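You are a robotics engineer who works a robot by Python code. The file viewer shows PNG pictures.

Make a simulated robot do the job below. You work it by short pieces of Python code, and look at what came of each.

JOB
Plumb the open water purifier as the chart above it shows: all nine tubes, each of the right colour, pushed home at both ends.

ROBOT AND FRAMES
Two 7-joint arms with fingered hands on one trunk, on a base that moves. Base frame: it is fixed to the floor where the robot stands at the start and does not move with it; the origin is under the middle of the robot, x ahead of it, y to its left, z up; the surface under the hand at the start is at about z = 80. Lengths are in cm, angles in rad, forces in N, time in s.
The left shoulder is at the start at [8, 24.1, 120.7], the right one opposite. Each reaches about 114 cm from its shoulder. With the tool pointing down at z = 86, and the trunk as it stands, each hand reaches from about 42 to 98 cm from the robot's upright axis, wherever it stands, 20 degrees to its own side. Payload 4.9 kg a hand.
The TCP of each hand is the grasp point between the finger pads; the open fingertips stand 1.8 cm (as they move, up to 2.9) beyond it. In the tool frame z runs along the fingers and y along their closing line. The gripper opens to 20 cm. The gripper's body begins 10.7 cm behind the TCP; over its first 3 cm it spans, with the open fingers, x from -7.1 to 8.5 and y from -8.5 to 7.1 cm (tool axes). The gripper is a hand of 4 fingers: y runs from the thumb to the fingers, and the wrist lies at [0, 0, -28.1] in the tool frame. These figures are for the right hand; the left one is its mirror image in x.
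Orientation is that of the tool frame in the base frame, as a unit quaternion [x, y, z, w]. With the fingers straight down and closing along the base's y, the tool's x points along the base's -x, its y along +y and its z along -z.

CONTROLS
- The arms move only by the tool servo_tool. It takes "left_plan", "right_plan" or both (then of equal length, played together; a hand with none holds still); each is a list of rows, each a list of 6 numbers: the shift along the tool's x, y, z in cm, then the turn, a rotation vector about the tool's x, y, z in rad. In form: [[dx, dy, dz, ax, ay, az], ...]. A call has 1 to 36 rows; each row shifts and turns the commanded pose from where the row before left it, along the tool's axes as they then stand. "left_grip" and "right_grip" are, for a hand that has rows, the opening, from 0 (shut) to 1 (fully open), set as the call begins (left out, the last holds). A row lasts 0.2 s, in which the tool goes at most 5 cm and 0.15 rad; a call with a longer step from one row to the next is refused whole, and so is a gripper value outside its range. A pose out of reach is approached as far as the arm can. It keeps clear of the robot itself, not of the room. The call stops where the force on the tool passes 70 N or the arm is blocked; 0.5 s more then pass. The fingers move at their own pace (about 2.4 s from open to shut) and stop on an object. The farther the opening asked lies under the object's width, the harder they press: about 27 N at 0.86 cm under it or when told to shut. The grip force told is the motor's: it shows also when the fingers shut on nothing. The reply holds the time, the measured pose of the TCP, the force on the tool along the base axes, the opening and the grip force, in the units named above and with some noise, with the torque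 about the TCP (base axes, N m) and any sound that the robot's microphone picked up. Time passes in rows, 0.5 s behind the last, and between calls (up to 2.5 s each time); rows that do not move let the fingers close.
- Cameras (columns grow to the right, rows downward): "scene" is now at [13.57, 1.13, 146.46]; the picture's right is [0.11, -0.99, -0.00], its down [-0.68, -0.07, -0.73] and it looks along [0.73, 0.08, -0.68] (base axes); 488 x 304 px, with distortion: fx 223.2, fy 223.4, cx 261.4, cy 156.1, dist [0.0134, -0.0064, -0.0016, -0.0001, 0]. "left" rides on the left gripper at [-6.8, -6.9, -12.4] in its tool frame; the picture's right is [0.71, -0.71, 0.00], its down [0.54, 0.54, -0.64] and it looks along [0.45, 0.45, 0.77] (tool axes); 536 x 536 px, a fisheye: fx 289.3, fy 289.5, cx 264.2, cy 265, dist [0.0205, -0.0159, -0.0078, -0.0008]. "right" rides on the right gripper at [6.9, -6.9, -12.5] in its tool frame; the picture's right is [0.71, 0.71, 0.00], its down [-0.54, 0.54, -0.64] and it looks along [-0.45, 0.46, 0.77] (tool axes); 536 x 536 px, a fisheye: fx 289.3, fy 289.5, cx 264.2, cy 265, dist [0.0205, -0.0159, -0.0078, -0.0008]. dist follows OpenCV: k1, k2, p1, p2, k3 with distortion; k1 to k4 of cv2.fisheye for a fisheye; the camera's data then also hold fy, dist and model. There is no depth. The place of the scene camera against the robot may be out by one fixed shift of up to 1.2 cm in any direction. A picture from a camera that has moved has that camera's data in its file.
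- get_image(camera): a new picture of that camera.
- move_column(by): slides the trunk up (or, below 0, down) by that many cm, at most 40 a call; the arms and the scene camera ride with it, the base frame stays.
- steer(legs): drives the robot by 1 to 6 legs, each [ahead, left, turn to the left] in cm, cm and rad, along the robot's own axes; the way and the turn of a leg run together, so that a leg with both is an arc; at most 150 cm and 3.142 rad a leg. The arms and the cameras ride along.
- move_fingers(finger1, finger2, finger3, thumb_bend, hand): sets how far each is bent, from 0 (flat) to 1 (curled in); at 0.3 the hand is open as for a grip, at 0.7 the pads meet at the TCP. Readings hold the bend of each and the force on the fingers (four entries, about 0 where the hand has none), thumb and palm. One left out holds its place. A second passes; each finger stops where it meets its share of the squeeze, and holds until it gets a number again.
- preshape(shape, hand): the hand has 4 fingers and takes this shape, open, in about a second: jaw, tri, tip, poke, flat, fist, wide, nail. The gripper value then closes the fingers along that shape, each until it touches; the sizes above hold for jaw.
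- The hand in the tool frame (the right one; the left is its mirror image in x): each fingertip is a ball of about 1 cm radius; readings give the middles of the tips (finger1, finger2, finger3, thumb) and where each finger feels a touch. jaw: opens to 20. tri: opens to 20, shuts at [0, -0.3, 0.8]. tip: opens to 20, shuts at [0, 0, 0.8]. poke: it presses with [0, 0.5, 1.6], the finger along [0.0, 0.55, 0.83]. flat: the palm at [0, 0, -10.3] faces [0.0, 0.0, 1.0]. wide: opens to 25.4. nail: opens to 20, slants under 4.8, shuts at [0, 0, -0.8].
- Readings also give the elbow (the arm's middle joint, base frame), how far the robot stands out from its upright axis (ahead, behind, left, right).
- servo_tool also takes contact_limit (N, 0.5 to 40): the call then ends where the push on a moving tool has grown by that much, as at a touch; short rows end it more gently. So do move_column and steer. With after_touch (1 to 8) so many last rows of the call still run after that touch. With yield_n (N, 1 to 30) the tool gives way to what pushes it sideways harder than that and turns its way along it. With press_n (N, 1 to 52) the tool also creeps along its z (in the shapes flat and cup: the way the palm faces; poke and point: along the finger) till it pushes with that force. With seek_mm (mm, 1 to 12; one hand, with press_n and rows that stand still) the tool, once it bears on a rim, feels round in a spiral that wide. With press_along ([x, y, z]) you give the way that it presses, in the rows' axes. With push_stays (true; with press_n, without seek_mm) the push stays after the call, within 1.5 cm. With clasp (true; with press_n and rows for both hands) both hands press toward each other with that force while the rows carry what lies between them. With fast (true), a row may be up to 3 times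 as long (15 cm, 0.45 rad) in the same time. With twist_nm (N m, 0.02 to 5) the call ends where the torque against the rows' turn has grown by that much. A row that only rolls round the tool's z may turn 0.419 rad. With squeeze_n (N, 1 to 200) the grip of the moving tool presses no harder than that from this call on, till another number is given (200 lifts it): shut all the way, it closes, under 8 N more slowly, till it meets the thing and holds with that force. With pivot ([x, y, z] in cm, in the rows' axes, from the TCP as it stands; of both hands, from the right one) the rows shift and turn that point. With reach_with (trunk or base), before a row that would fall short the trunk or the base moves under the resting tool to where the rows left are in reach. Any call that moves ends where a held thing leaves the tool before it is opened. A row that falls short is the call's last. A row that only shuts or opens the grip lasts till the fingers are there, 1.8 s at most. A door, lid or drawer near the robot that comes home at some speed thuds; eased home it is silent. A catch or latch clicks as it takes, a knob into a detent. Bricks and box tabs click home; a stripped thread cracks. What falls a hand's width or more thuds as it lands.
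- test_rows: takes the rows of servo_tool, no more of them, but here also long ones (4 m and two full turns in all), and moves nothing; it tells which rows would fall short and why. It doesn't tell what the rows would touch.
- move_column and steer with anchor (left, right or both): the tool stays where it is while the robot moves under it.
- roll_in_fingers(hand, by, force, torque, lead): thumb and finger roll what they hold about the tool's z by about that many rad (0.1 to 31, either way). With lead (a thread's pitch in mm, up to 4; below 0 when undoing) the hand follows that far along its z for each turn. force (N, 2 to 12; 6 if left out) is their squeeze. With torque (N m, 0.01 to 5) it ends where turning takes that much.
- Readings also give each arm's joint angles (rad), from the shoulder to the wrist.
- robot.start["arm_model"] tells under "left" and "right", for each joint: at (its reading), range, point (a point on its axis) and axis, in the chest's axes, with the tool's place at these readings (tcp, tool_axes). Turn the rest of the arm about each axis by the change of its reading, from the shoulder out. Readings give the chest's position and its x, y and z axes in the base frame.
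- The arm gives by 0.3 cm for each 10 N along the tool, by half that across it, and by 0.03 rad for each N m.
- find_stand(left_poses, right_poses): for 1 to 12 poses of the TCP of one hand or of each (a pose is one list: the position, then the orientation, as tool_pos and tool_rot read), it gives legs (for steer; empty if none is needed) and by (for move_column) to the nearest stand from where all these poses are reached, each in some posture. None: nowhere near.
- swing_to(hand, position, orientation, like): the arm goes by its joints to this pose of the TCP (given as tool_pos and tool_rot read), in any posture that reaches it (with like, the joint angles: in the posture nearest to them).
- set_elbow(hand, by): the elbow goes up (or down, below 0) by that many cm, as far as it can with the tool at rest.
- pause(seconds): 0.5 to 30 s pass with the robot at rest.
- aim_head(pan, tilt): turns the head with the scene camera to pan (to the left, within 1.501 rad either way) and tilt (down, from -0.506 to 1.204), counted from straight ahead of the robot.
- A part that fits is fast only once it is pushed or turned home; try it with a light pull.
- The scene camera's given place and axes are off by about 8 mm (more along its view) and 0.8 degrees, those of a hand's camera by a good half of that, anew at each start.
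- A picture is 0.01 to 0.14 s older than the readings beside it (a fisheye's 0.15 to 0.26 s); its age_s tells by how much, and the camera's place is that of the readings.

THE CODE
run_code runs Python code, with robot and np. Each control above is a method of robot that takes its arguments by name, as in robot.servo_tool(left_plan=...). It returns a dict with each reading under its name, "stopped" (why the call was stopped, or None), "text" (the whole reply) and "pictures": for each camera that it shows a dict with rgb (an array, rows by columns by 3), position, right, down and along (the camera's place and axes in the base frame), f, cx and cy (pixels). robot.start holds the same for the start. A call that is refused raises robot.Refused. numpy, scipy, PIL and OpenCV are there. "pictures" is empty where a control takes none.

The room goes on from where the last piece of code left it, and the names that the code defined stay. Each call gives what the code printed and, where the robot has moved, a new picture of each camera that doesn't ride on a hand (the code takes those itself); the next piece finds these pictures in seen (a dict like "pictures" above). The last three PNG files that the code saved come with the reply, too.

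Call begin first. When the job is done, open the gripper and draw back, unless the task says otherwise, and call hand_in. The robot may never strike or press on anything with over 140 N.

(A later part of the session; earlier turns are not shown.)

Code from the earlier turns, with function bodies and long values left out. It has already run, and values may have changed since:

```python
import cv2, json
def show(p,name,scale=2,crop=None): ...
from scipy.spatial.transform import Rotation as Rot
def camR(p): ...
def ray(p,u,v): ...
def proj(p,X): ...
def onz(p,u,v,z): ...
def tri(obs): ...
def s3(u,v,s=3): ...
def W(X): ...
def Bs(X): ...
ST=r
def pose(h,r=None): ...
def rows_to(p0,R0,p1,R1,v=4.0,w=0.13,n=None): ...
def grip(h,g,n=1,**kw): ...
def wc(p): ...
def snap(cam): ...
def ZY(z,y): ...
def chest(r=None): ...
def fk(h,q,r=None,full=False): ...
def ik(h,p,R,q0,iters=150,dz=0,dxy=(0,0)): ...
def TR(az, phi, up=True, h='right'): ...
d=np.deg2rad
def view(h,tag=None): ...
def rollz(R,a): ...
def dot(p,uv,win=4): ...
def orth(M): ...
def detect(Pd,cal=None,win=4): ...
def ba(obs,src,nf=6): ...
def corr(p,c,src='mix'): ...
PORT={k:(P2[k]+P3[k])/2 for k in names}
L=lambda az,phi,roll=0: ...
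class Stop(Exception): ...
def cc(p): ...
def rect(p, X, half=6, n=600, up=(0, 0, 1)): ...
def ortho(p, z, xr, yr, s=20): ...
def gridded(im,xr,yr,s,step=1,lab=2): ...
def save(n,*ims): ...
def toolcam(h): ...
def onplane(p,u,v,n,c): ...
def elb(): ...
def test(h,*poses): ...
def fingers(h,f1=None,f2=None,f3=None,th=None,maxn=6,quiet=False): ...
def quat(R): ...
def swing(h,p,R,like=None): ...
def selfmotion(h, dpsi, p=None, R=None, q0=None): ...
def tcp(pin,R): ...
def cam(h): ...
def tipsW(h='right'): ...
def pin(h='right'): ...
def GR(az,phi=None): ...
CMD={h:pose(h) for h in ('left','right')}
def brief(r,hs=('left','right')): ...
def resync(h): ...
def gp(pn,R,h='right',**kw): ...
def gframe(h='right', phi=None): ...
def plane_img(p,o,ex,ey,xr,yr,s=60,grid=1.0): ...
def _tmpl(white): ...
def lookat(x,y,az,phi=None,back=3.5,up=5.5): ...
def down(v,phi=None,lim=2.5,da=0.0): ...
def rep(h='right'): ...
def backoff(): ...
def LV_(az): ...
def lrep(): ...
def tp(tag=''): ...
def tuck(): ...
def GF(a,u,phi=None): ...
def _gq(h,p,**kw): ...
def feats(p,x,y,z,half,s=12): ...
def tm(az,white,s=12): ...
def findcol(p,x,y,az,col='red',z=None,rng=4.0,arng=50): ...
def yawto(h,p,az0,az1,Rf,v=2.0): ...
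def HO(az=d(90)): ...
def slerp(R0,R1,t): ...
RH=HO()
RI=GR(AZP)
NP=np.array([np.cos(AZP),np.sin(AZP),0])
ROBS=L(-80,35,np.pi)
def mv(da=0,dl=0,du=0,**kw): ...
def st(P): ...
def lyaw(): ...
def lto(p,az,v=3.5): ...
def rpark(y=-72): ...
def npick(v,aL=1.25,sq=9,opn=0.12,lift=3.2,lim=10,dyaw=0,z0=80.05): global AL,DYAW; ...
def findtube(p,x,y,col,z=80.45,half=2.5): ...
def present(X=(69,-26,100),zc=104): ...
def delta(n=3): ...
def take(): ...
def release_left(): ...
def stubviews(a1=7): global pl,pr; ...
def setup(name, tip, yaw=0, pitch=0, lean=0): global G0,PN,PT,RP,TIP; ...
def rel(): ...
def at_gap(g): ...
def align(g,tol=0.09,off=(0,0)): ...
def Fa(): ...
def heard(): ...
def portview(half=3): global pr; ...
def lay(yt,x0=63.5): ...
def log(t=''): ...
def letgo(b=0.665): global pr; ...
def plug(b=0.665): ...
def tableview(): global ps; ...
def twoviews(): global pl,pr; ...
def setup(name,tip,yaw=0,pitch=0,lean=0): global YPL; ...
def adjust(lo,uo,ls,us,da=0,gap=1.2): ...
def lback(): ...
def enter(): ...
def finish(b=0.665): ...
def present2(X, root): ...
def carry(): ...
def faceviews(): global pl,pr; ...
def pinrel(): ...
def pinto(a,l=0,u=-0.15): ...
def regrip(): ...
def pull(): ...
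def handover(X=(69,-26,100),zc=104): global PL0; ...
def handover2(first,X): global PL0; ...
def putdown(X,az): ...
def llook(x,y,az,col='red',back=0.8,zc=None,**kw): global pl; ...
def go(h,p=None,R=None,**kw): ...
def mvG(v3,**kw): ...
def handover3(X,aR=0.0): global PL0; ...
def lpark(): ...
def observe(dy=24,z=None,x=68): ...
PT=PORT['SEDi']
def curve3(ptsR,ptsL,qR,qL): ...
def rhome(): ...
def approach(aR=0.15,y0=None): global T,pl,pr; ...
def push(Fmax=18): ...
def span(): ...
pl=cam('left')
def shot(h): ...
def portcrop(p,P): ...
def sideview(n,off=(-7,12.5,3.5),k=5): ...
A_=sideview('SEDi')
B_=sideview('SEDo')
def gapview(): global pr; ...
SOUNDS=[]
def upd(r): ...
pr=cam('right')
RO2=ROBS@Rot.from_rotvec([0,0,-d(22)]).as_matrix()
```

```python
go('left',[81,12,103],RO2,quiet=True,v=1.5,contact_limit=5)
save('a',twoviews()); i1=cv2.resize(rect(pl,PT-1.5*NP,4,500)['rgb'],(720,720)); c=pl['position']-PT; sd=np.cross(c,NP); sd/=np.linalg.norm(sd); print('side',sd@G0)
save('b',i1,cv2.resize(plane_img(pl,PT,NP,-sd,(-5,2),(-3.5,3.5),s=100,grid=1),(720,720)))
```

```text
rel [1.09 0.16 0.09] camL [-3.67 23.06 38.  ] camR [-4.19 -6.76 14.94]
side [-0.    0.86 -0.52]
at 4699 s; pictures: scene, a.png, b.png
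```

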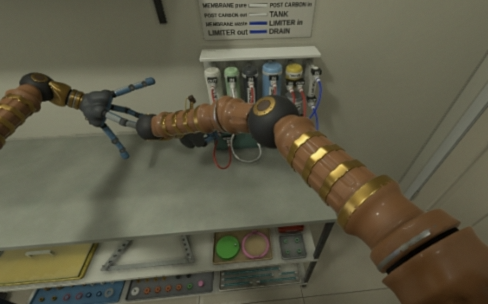

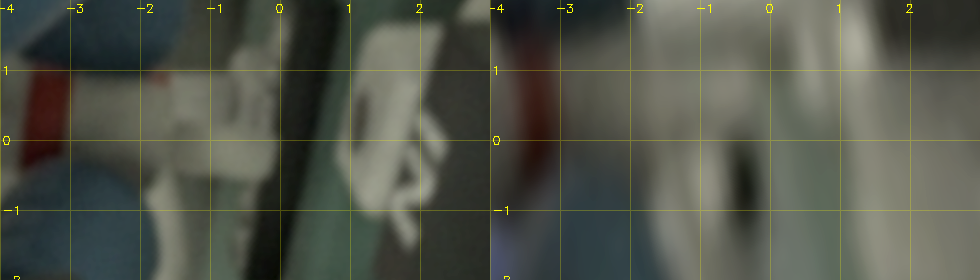

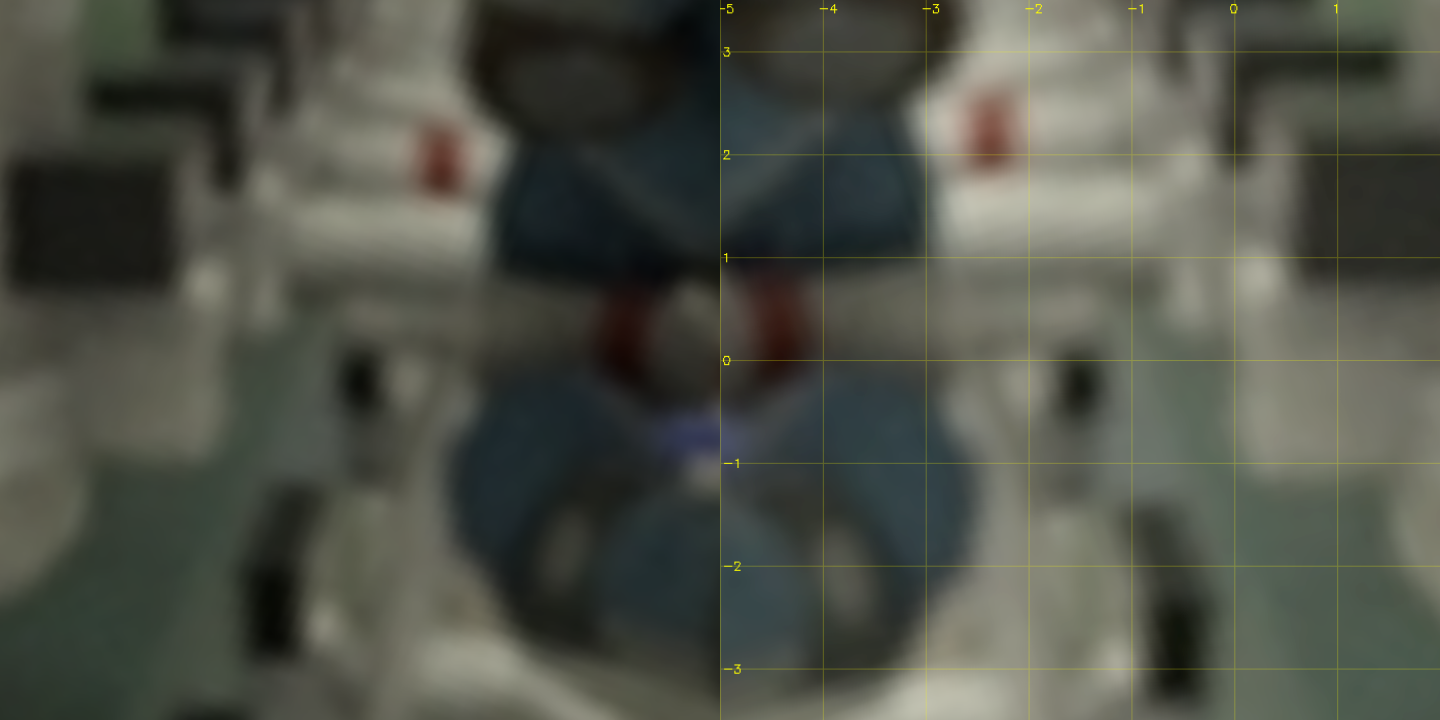

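```python
setup('SEDi',[2.6,-0.3,0.2],-5,-3,48); gp(at_gap(1.0),RP,v=0.5,w=0.04,quiet=True,contact_limit=4); align(1.0)
twoviews(); c=pl['position']-PT; sd=np.cross(c,NP); sd/=np.linalg.norm(sd)
save('a',plane_img(pr,PT,NP,G0[:,1],(-5,2),(-2.5,2.5),s=100),plane_img(pl,PT,NP,-sd,(-5,2),(-2.5,2.5),s=100))
```

```text
rel [ 1.12  0.05 -0.02] camL [-3.64 22.94 37.88] camR [-4.28 -6.78 14.57]
at 4706 s; pictures: scene, a.png
```

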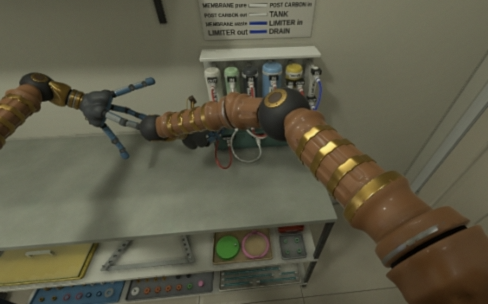

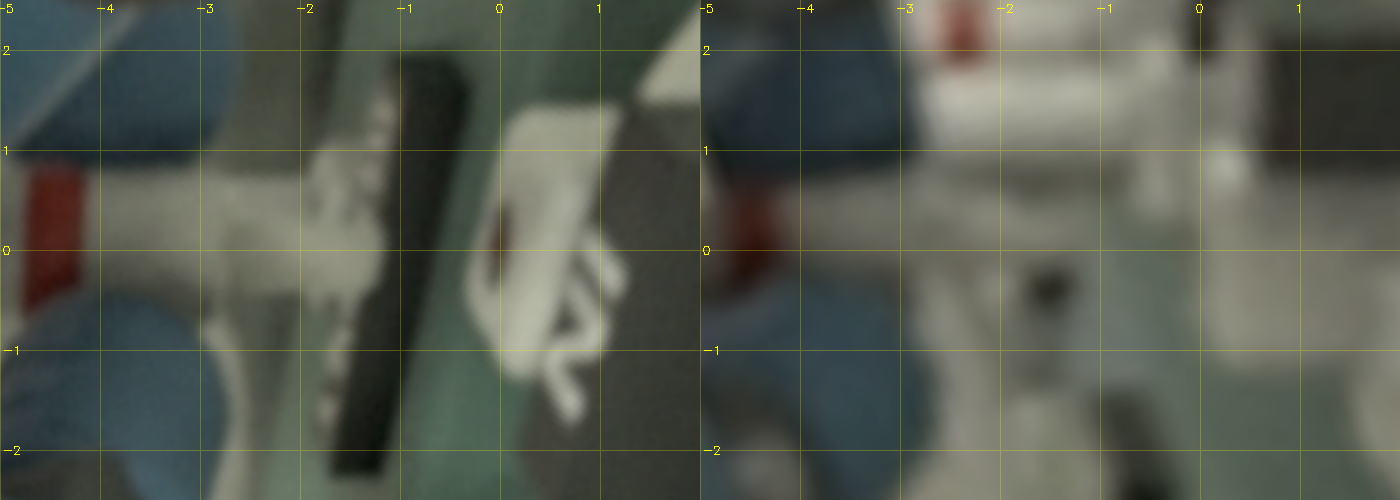

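```python
TIP=TIP+np.array([0,-0.1,0])
ok=enter(); print(ok)
if ok: ok=push(); print('snap',ok,pinrel())
save('a',gapview()); print(SOUNDS)
```

```text
touch rel [-0.57 -0.06  0.11] F 2.0 ff [9.8, 10.2] tip [1.29, 0.33, 0.48] 
True
  push rel [-2.18  0.13 -0.34] F 9.4 ff [11.7, 11.0] tip [1.34, 0.71, 0.41] ['heard: snap']
snap True [-0.43  0.05  0.03]
[(4649.2, 'heard: pop'), (4722.2, 'heard: snap')]
at 4723 s; pictures: scene, a.png
```

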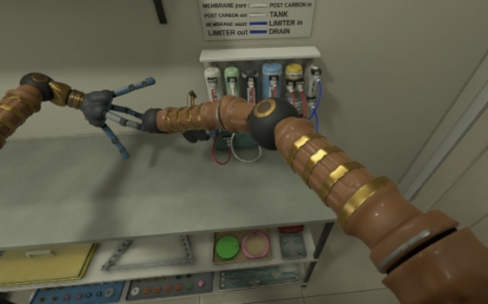

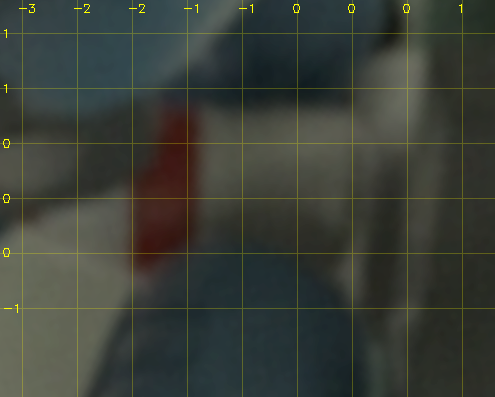

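```python
regrip()
for i in range(14):
    F=Fa(); mvG([0.15,0,0.02 if F>3 else 0],v=0.1)
    if Fa()>13 or pinrel()[0]>-0.8: break
print('pushed',np.round(pinrel(),2),'F %.1f'%Fa())
for i in range(12):
    mvG([-0.15,0,-0.02],v=0.15)
    if Fa()<2.5: break
fingers('right',0.66,None,0.66,None,quiet=True)
p,R=CMD['right']; go('right',p-4*R[:,2],v=0.8,contact_limit=4,quiet=True)
pr=cam('right'); save('a',plane_img(pr,PT,G0[:,0],G0[:,1],(-5,2),(-3.5,3.5),s=100),cv2.resize(pr['rgb'],(700,700))); print(SOUNDS)
```

```text
regrip [-2.05  0.03 -0.11] (array([0.28, 0.03]), np.float64(2.81))
pushed [-1.29 -0.04  0.26] F 13.7
[(4649.2, 'heard: pop'), (4722.2, 'heard: snap')]
at 4750 s; pictures: scene, a.png
```

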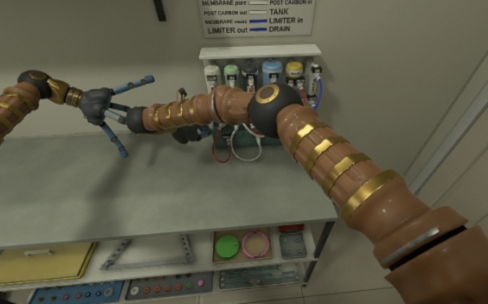

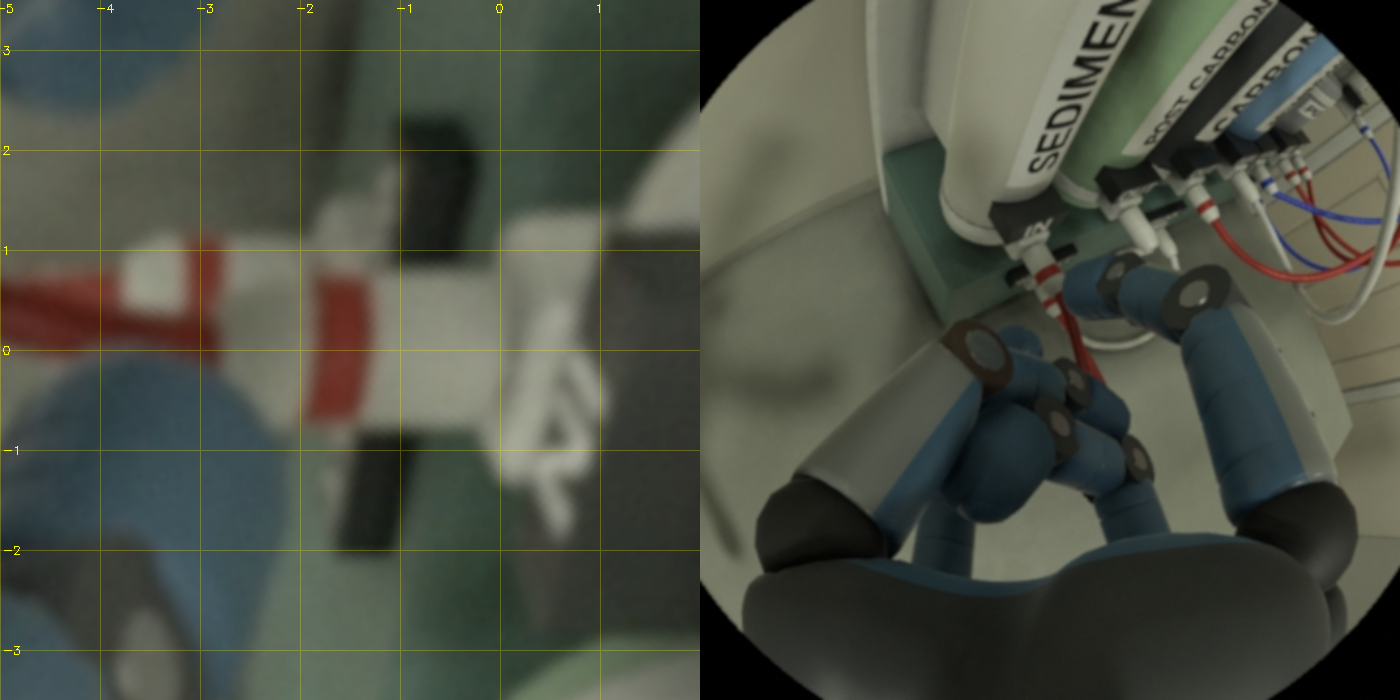

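```python
go('left',[74,26,104],RO2,quiet=True,v=2,contact_limit=5)
p,R=CMD['right']; go('right',p-6*R[:,2]+[-1,1,-1],v=1.0,contact_limit=4,quiet=True)
gp([67,-5,101],slerp(RI,RP,0.6),v=1.2,w=0.1,quiet=True,contact_limit=4); gp([63,-12,101],RI,v=1.5,w=0.1,quiet=True,contact_limit=4)
r=upd(robot.move_column(by=14)); print(r['stopped'],r['chest position']); resync('left'); resync('right')
gp([64,-40,112],RI,quiet=True,contact_limit=5); rpark(-76)
go('left',[72,10,110],ROBS,quiet=True,v=2,contact_limit=5,left_grip=0.45)
A2=sideview('SEDi'); go('left',[76,5,106],ROBS,quiet=True,v=1.5,contact_limit=4); B2=sideview('SEDo')
save('a',np.vstack([A_,A2]),np.vstack([B_,B2])); print(SOUNDS)
```

```text
None [6.96, -24.33, 138.32]
SEDi [-2.53 29.06  5.06]
SEDo [-2.59 29.21  4.95]
[(4649.2, 'heard: pop'), (4722.2, 'heard: snap')]
at 4833 s; pictures: scene, a.png
```

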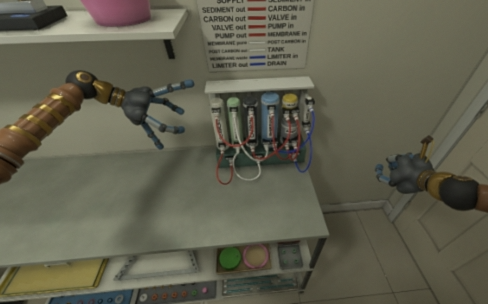

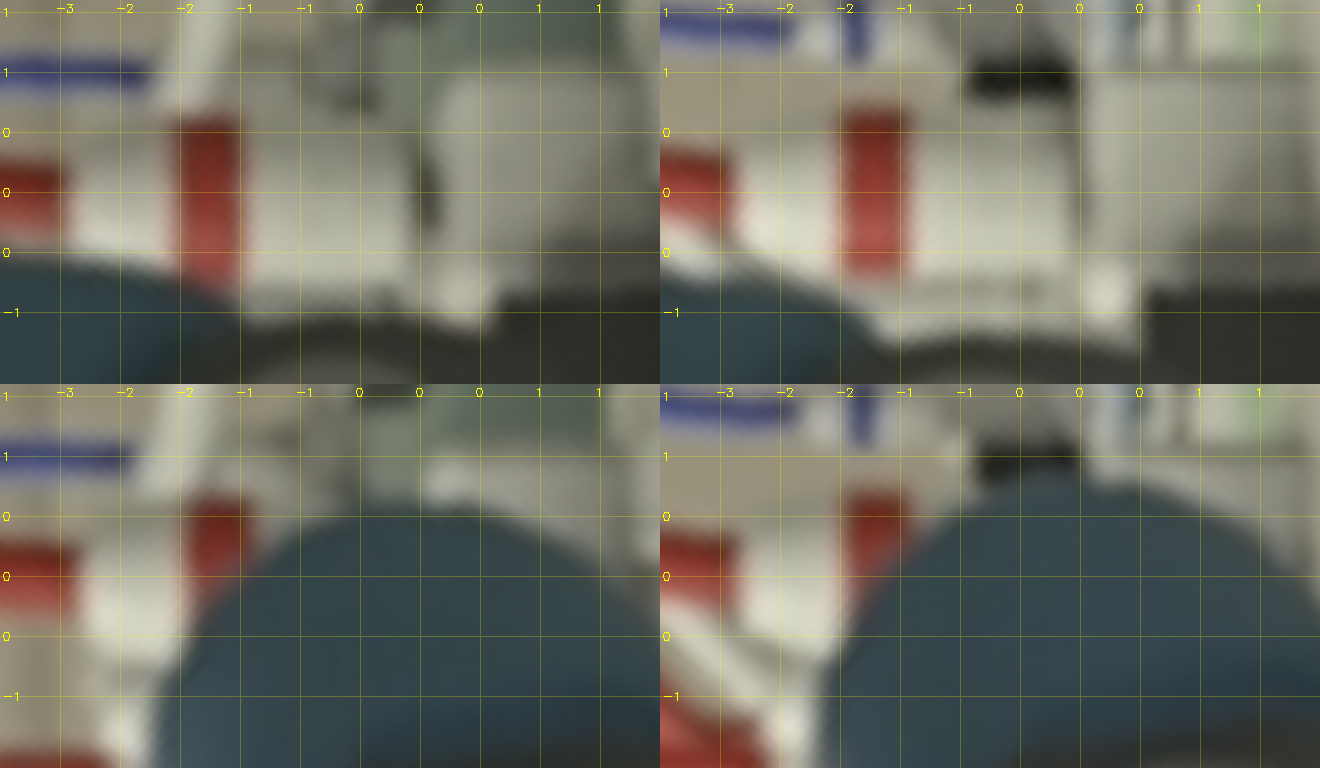

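```python
grip('left',0.12,4)
def sideraw(n,off=(-7,12.5,3.5),k=6,move=True):
    P=PORT[n]
    if move: go('left',P+np.array(off),ROBS,quiet=True,v=1.2,contact_limit=4); go('left',P+np.array(off),ROBS,quiet=True)
    ims=[]
    for i in range(k):
        p=cam('left'); c=p['position']-P; side=np.cross(c,NP); side/=np.linalg.norm(side)
        ims.append(plane_img(p,P,NP,side,(-3.5,2),(-1.6,1.6),s=120,grid=50).astype(float))
    return np.mean(ims,0).astype(np.uint8)
B3=sideraw('SEDo',(-6,12.5,5)); go('left',[76,5,106],ROBS,quiet=True,v=1.5,contact_limit=4); A3=sideraw('SEDi',(-6,12.5,5))
save('a',np.vstack([A3,B3]))
```

```text
at 4856 s; pictures: scene, a.png
```

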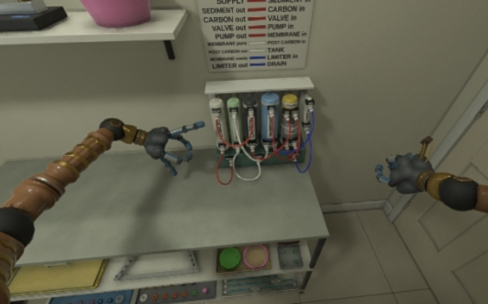

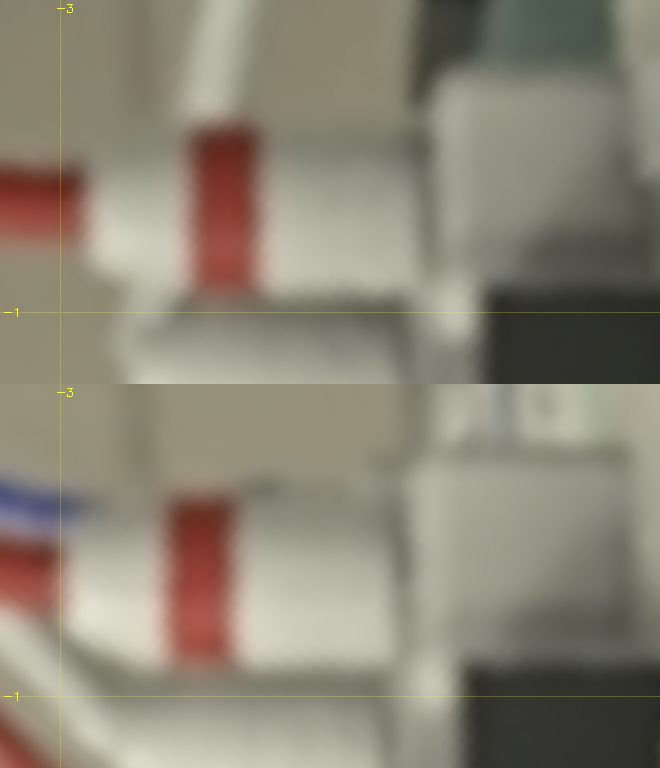

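```python
def multi(h,k=6): return [cam(h) for i in range(k)]
def crop(ps_,n,s=80):
    P=PORT[n]; ims=[]
    for p in ps_:
        c=p['position']-P; side=np.cross(c,NP); side/=np.linalg.norm(side)
        if side[2]<0: side=-side
        ims.append(plane_img(p,P,NP,side,(-3.5,1.5),(-1.5,1.5),s=s,grid=50).astype(float))
    im=np.mean(ims,0).astype(np.uint8); cv2.putText(im,'%s %.0f'%(n,np.rad2deg(np.arcsin(-c@NP/np.linalg.norm(c)))),(50,20),0,0.6,(0,255,255),2); return im
M1=multi('left')
go('left',PORT['SEDi']+[-5.8,12.5,14],ROBS,quiet=True,v=1.2,contact_limit=4); M2=multi('left')
save('a',np.vstack([np.hstack([crop(M1,n) for n in ('SEDi','SUPPLY','TANK','DRAIN')]),np.hstack([crop(M2,n) for n in ('SEDi','POSTo','CARBo','PURE')]),np.hstack([crop(M2,n) for n in ('WASTE','PUMPi','PUMPo','LIMo')])]))
```

```text
at 4866 s; pictures: scene, a.png
```

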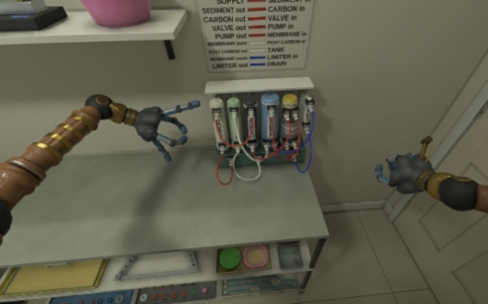

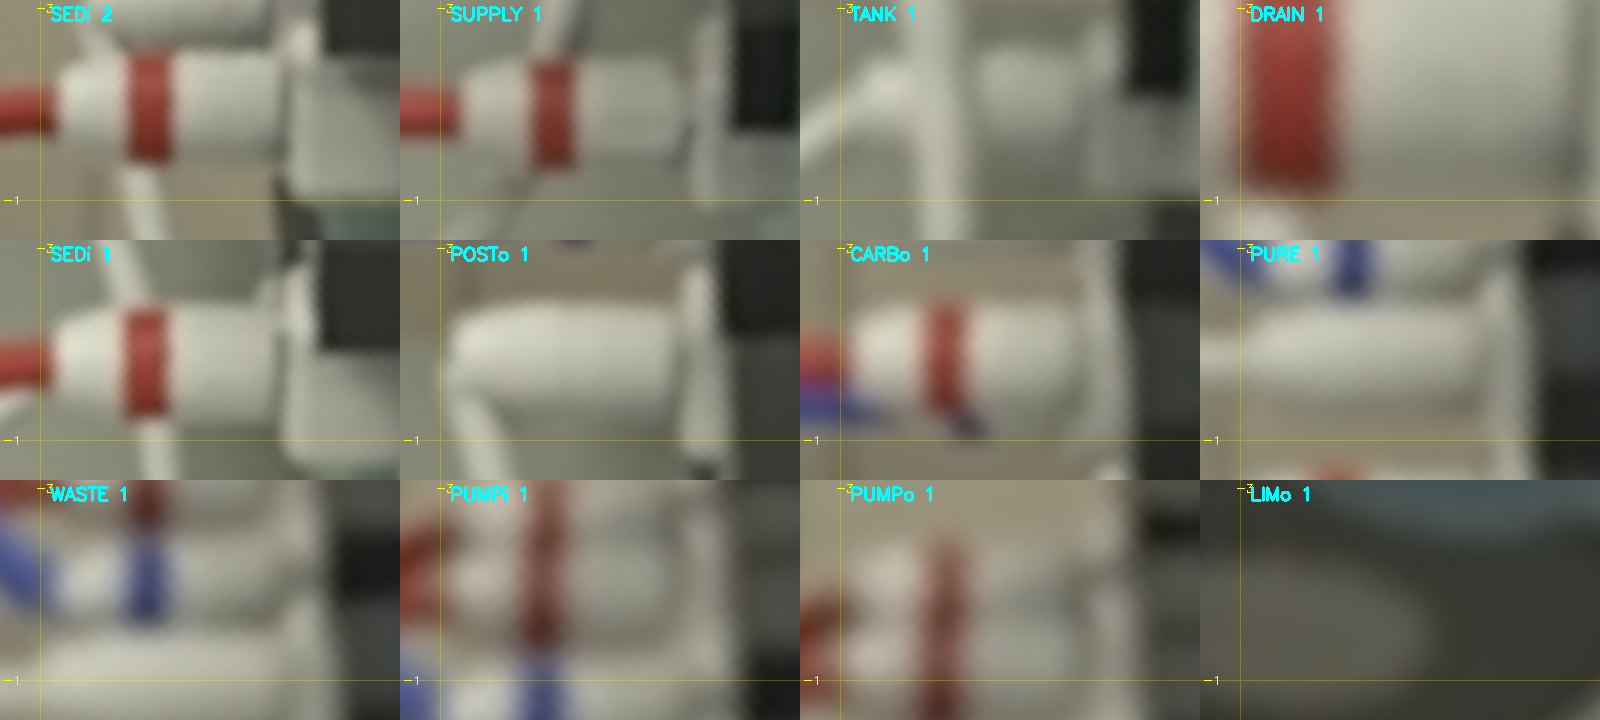

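```python
go('left',[72,10,110],ROBS,quiet=True,v=2,contact_limit=5); lback()
Rs=GR(d(65),d(35))
gp([74,-74,104],GR(d(45),d(35)),v=2,quiet=True,contact_limit=5); gp([82,-65,112],Rs,v=1.5,quiet=True,contact_limit=5); M3=multi('right'); print(M3[0]['position'])
gp([82,-65,97],Rs,v=1.5,quiet=True,contact_limit=5); M4=multi('right'); print(M4[0]['position'])
gp([82,-65,86],Rs,v=1.5,quiet=True,contact_limit=5); M5=multi('right'); print(M5[0]['position'])
save('a',np.vstack([np.hstack([crop(M3,n) for n in ('LIMi','VALVo','VALVi','MEMi')]),np.hstack([crop(M3,n) for n in ('CARBi','POSTi','SEDo')]+[crop(M4,'LIMo')]),np.hstack([crop(M5,n) for n in ('DRAIN','TANK')]+[crop(M4,n) for n in ('PUMPo','PUMPi')])]))
```

```text
[ 85.28 -73.84 125.38]
[ 85.1  -73.96 110.4 ]
[ 85.11 -73.91  99.74]
at 4912 s; pictures: scene, a.png
```

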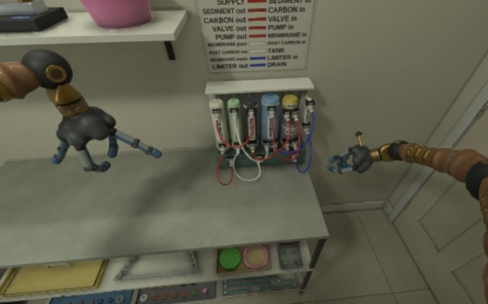

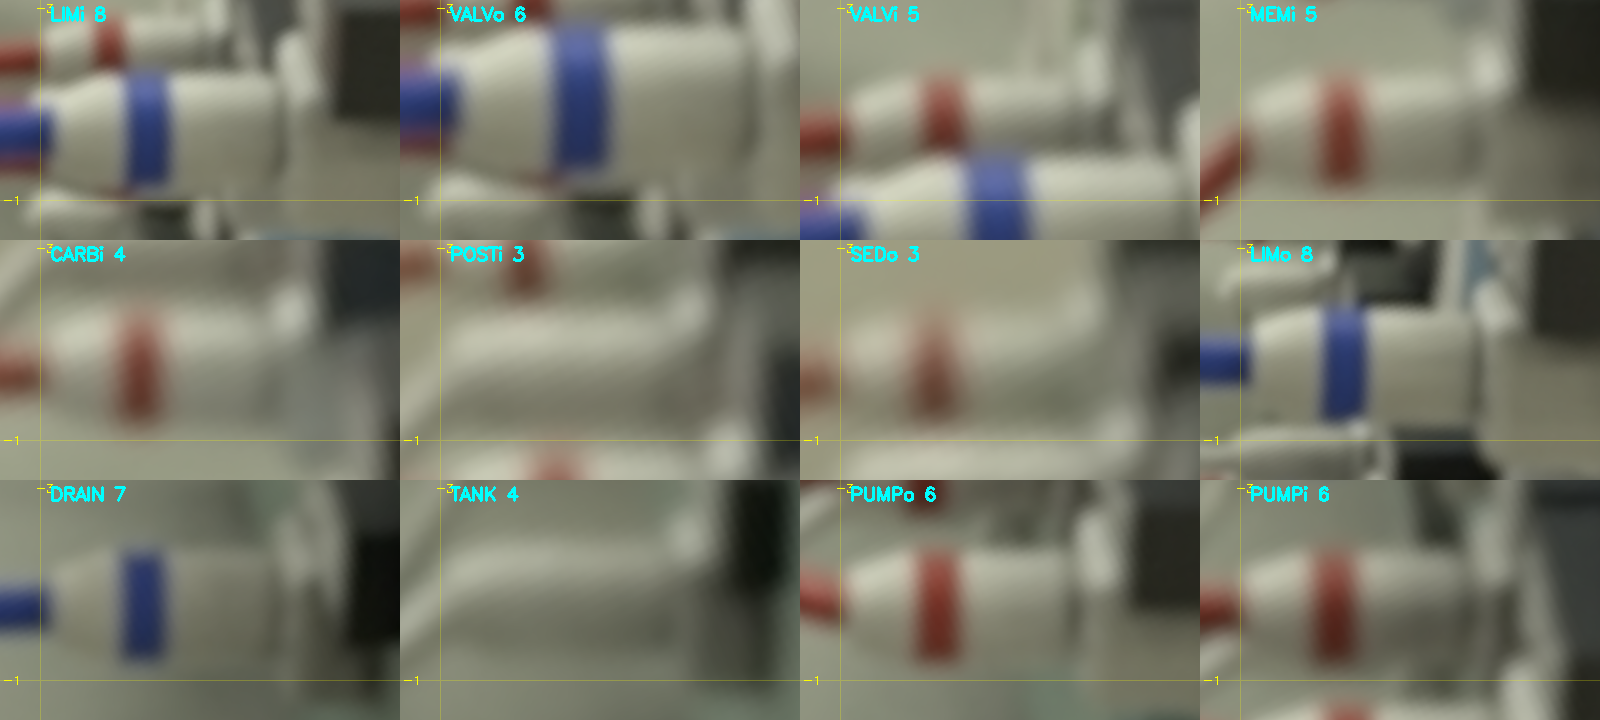

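```python
gp([82,-65,105],Rs,v=2,quiet=True,contact_limit=5); M6=multi('right')
save('a',crop(M6,'VALVo'),crop(M4,'VALVo'),crop(M6,'VALVi'),crop(M6,'POSTi'))
gp([72,-76,104],GR(d(35),d(40)),v=2,quiet=True,contact_limit=5); gp([62,-78,104],slerp(RI,RH,0.35),quiet=True)
lto([56,22,108],d(110))
fingers('right',0.45,None,0.45,None,quiet=True); fingers('right',None,None,None,0.4,quiet=True,maxn=12); fingers('right',None,0.4,None,None,quiet=True,maxn=12)
for h in ('right','left'):
    r=upd(robot.preshape(shape='jaw',hand=h)); grip(h,1.0,4)
upd(robot.pause(seconds=5))
print(ST['left_grip_width'],ST['right_grip_width'],SOUNDS); print([l for l in ST['text'].split('\n') if 'stops' in l])
ps=snap('scene'); save('b',cv2.resize(ps['rgb'][0:210,170:350],None,fx=5,fy=5,interpolation=cv2.INTER_CUBIC))
```

```text
19.92 19.98 [(4649.2, 'heard: pop'), (4722.2, 'heard: snap')]
['stops so far: 2, the hardest at 72 N']
at 4958 s; pictures: scene, a.png, b.png
```

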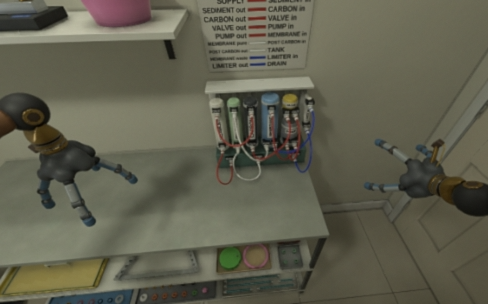

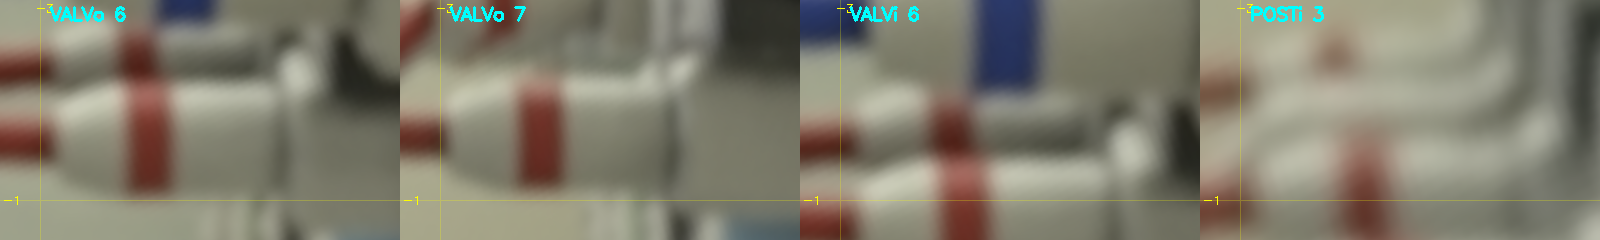

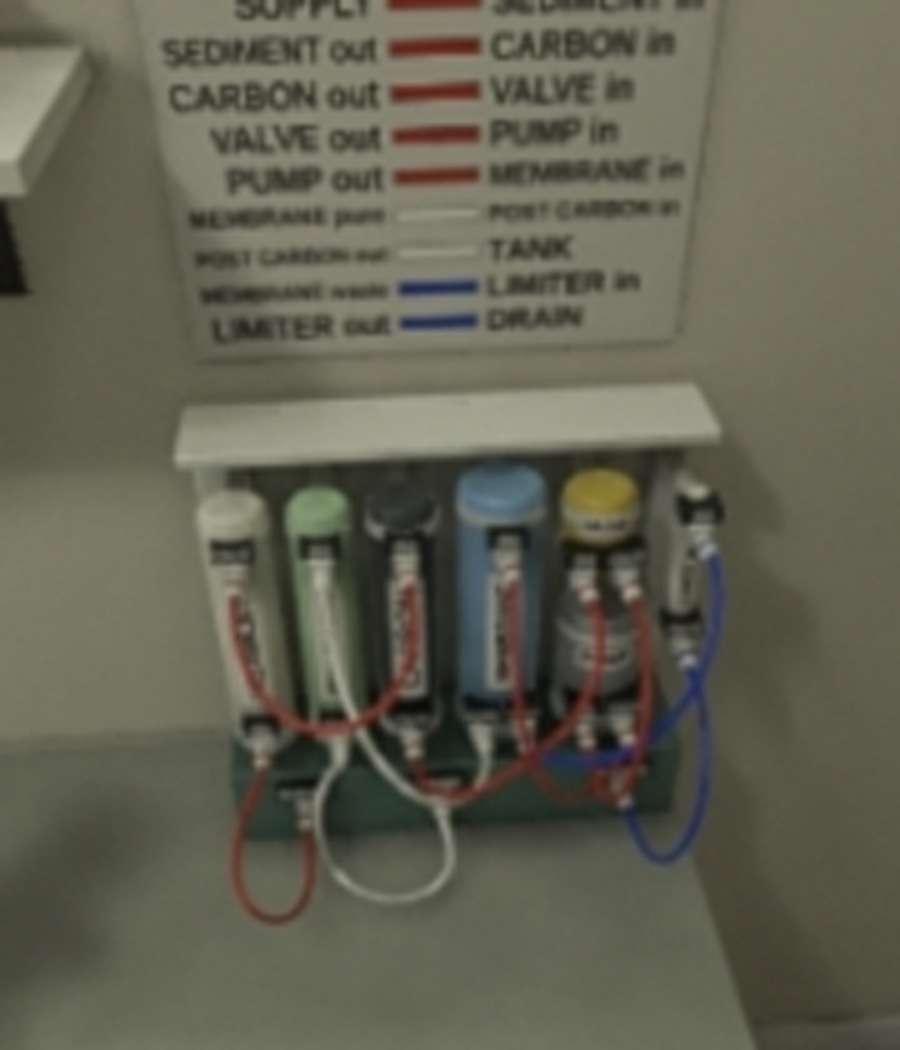

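Request:
hand_in()

```text
Handed in.
```

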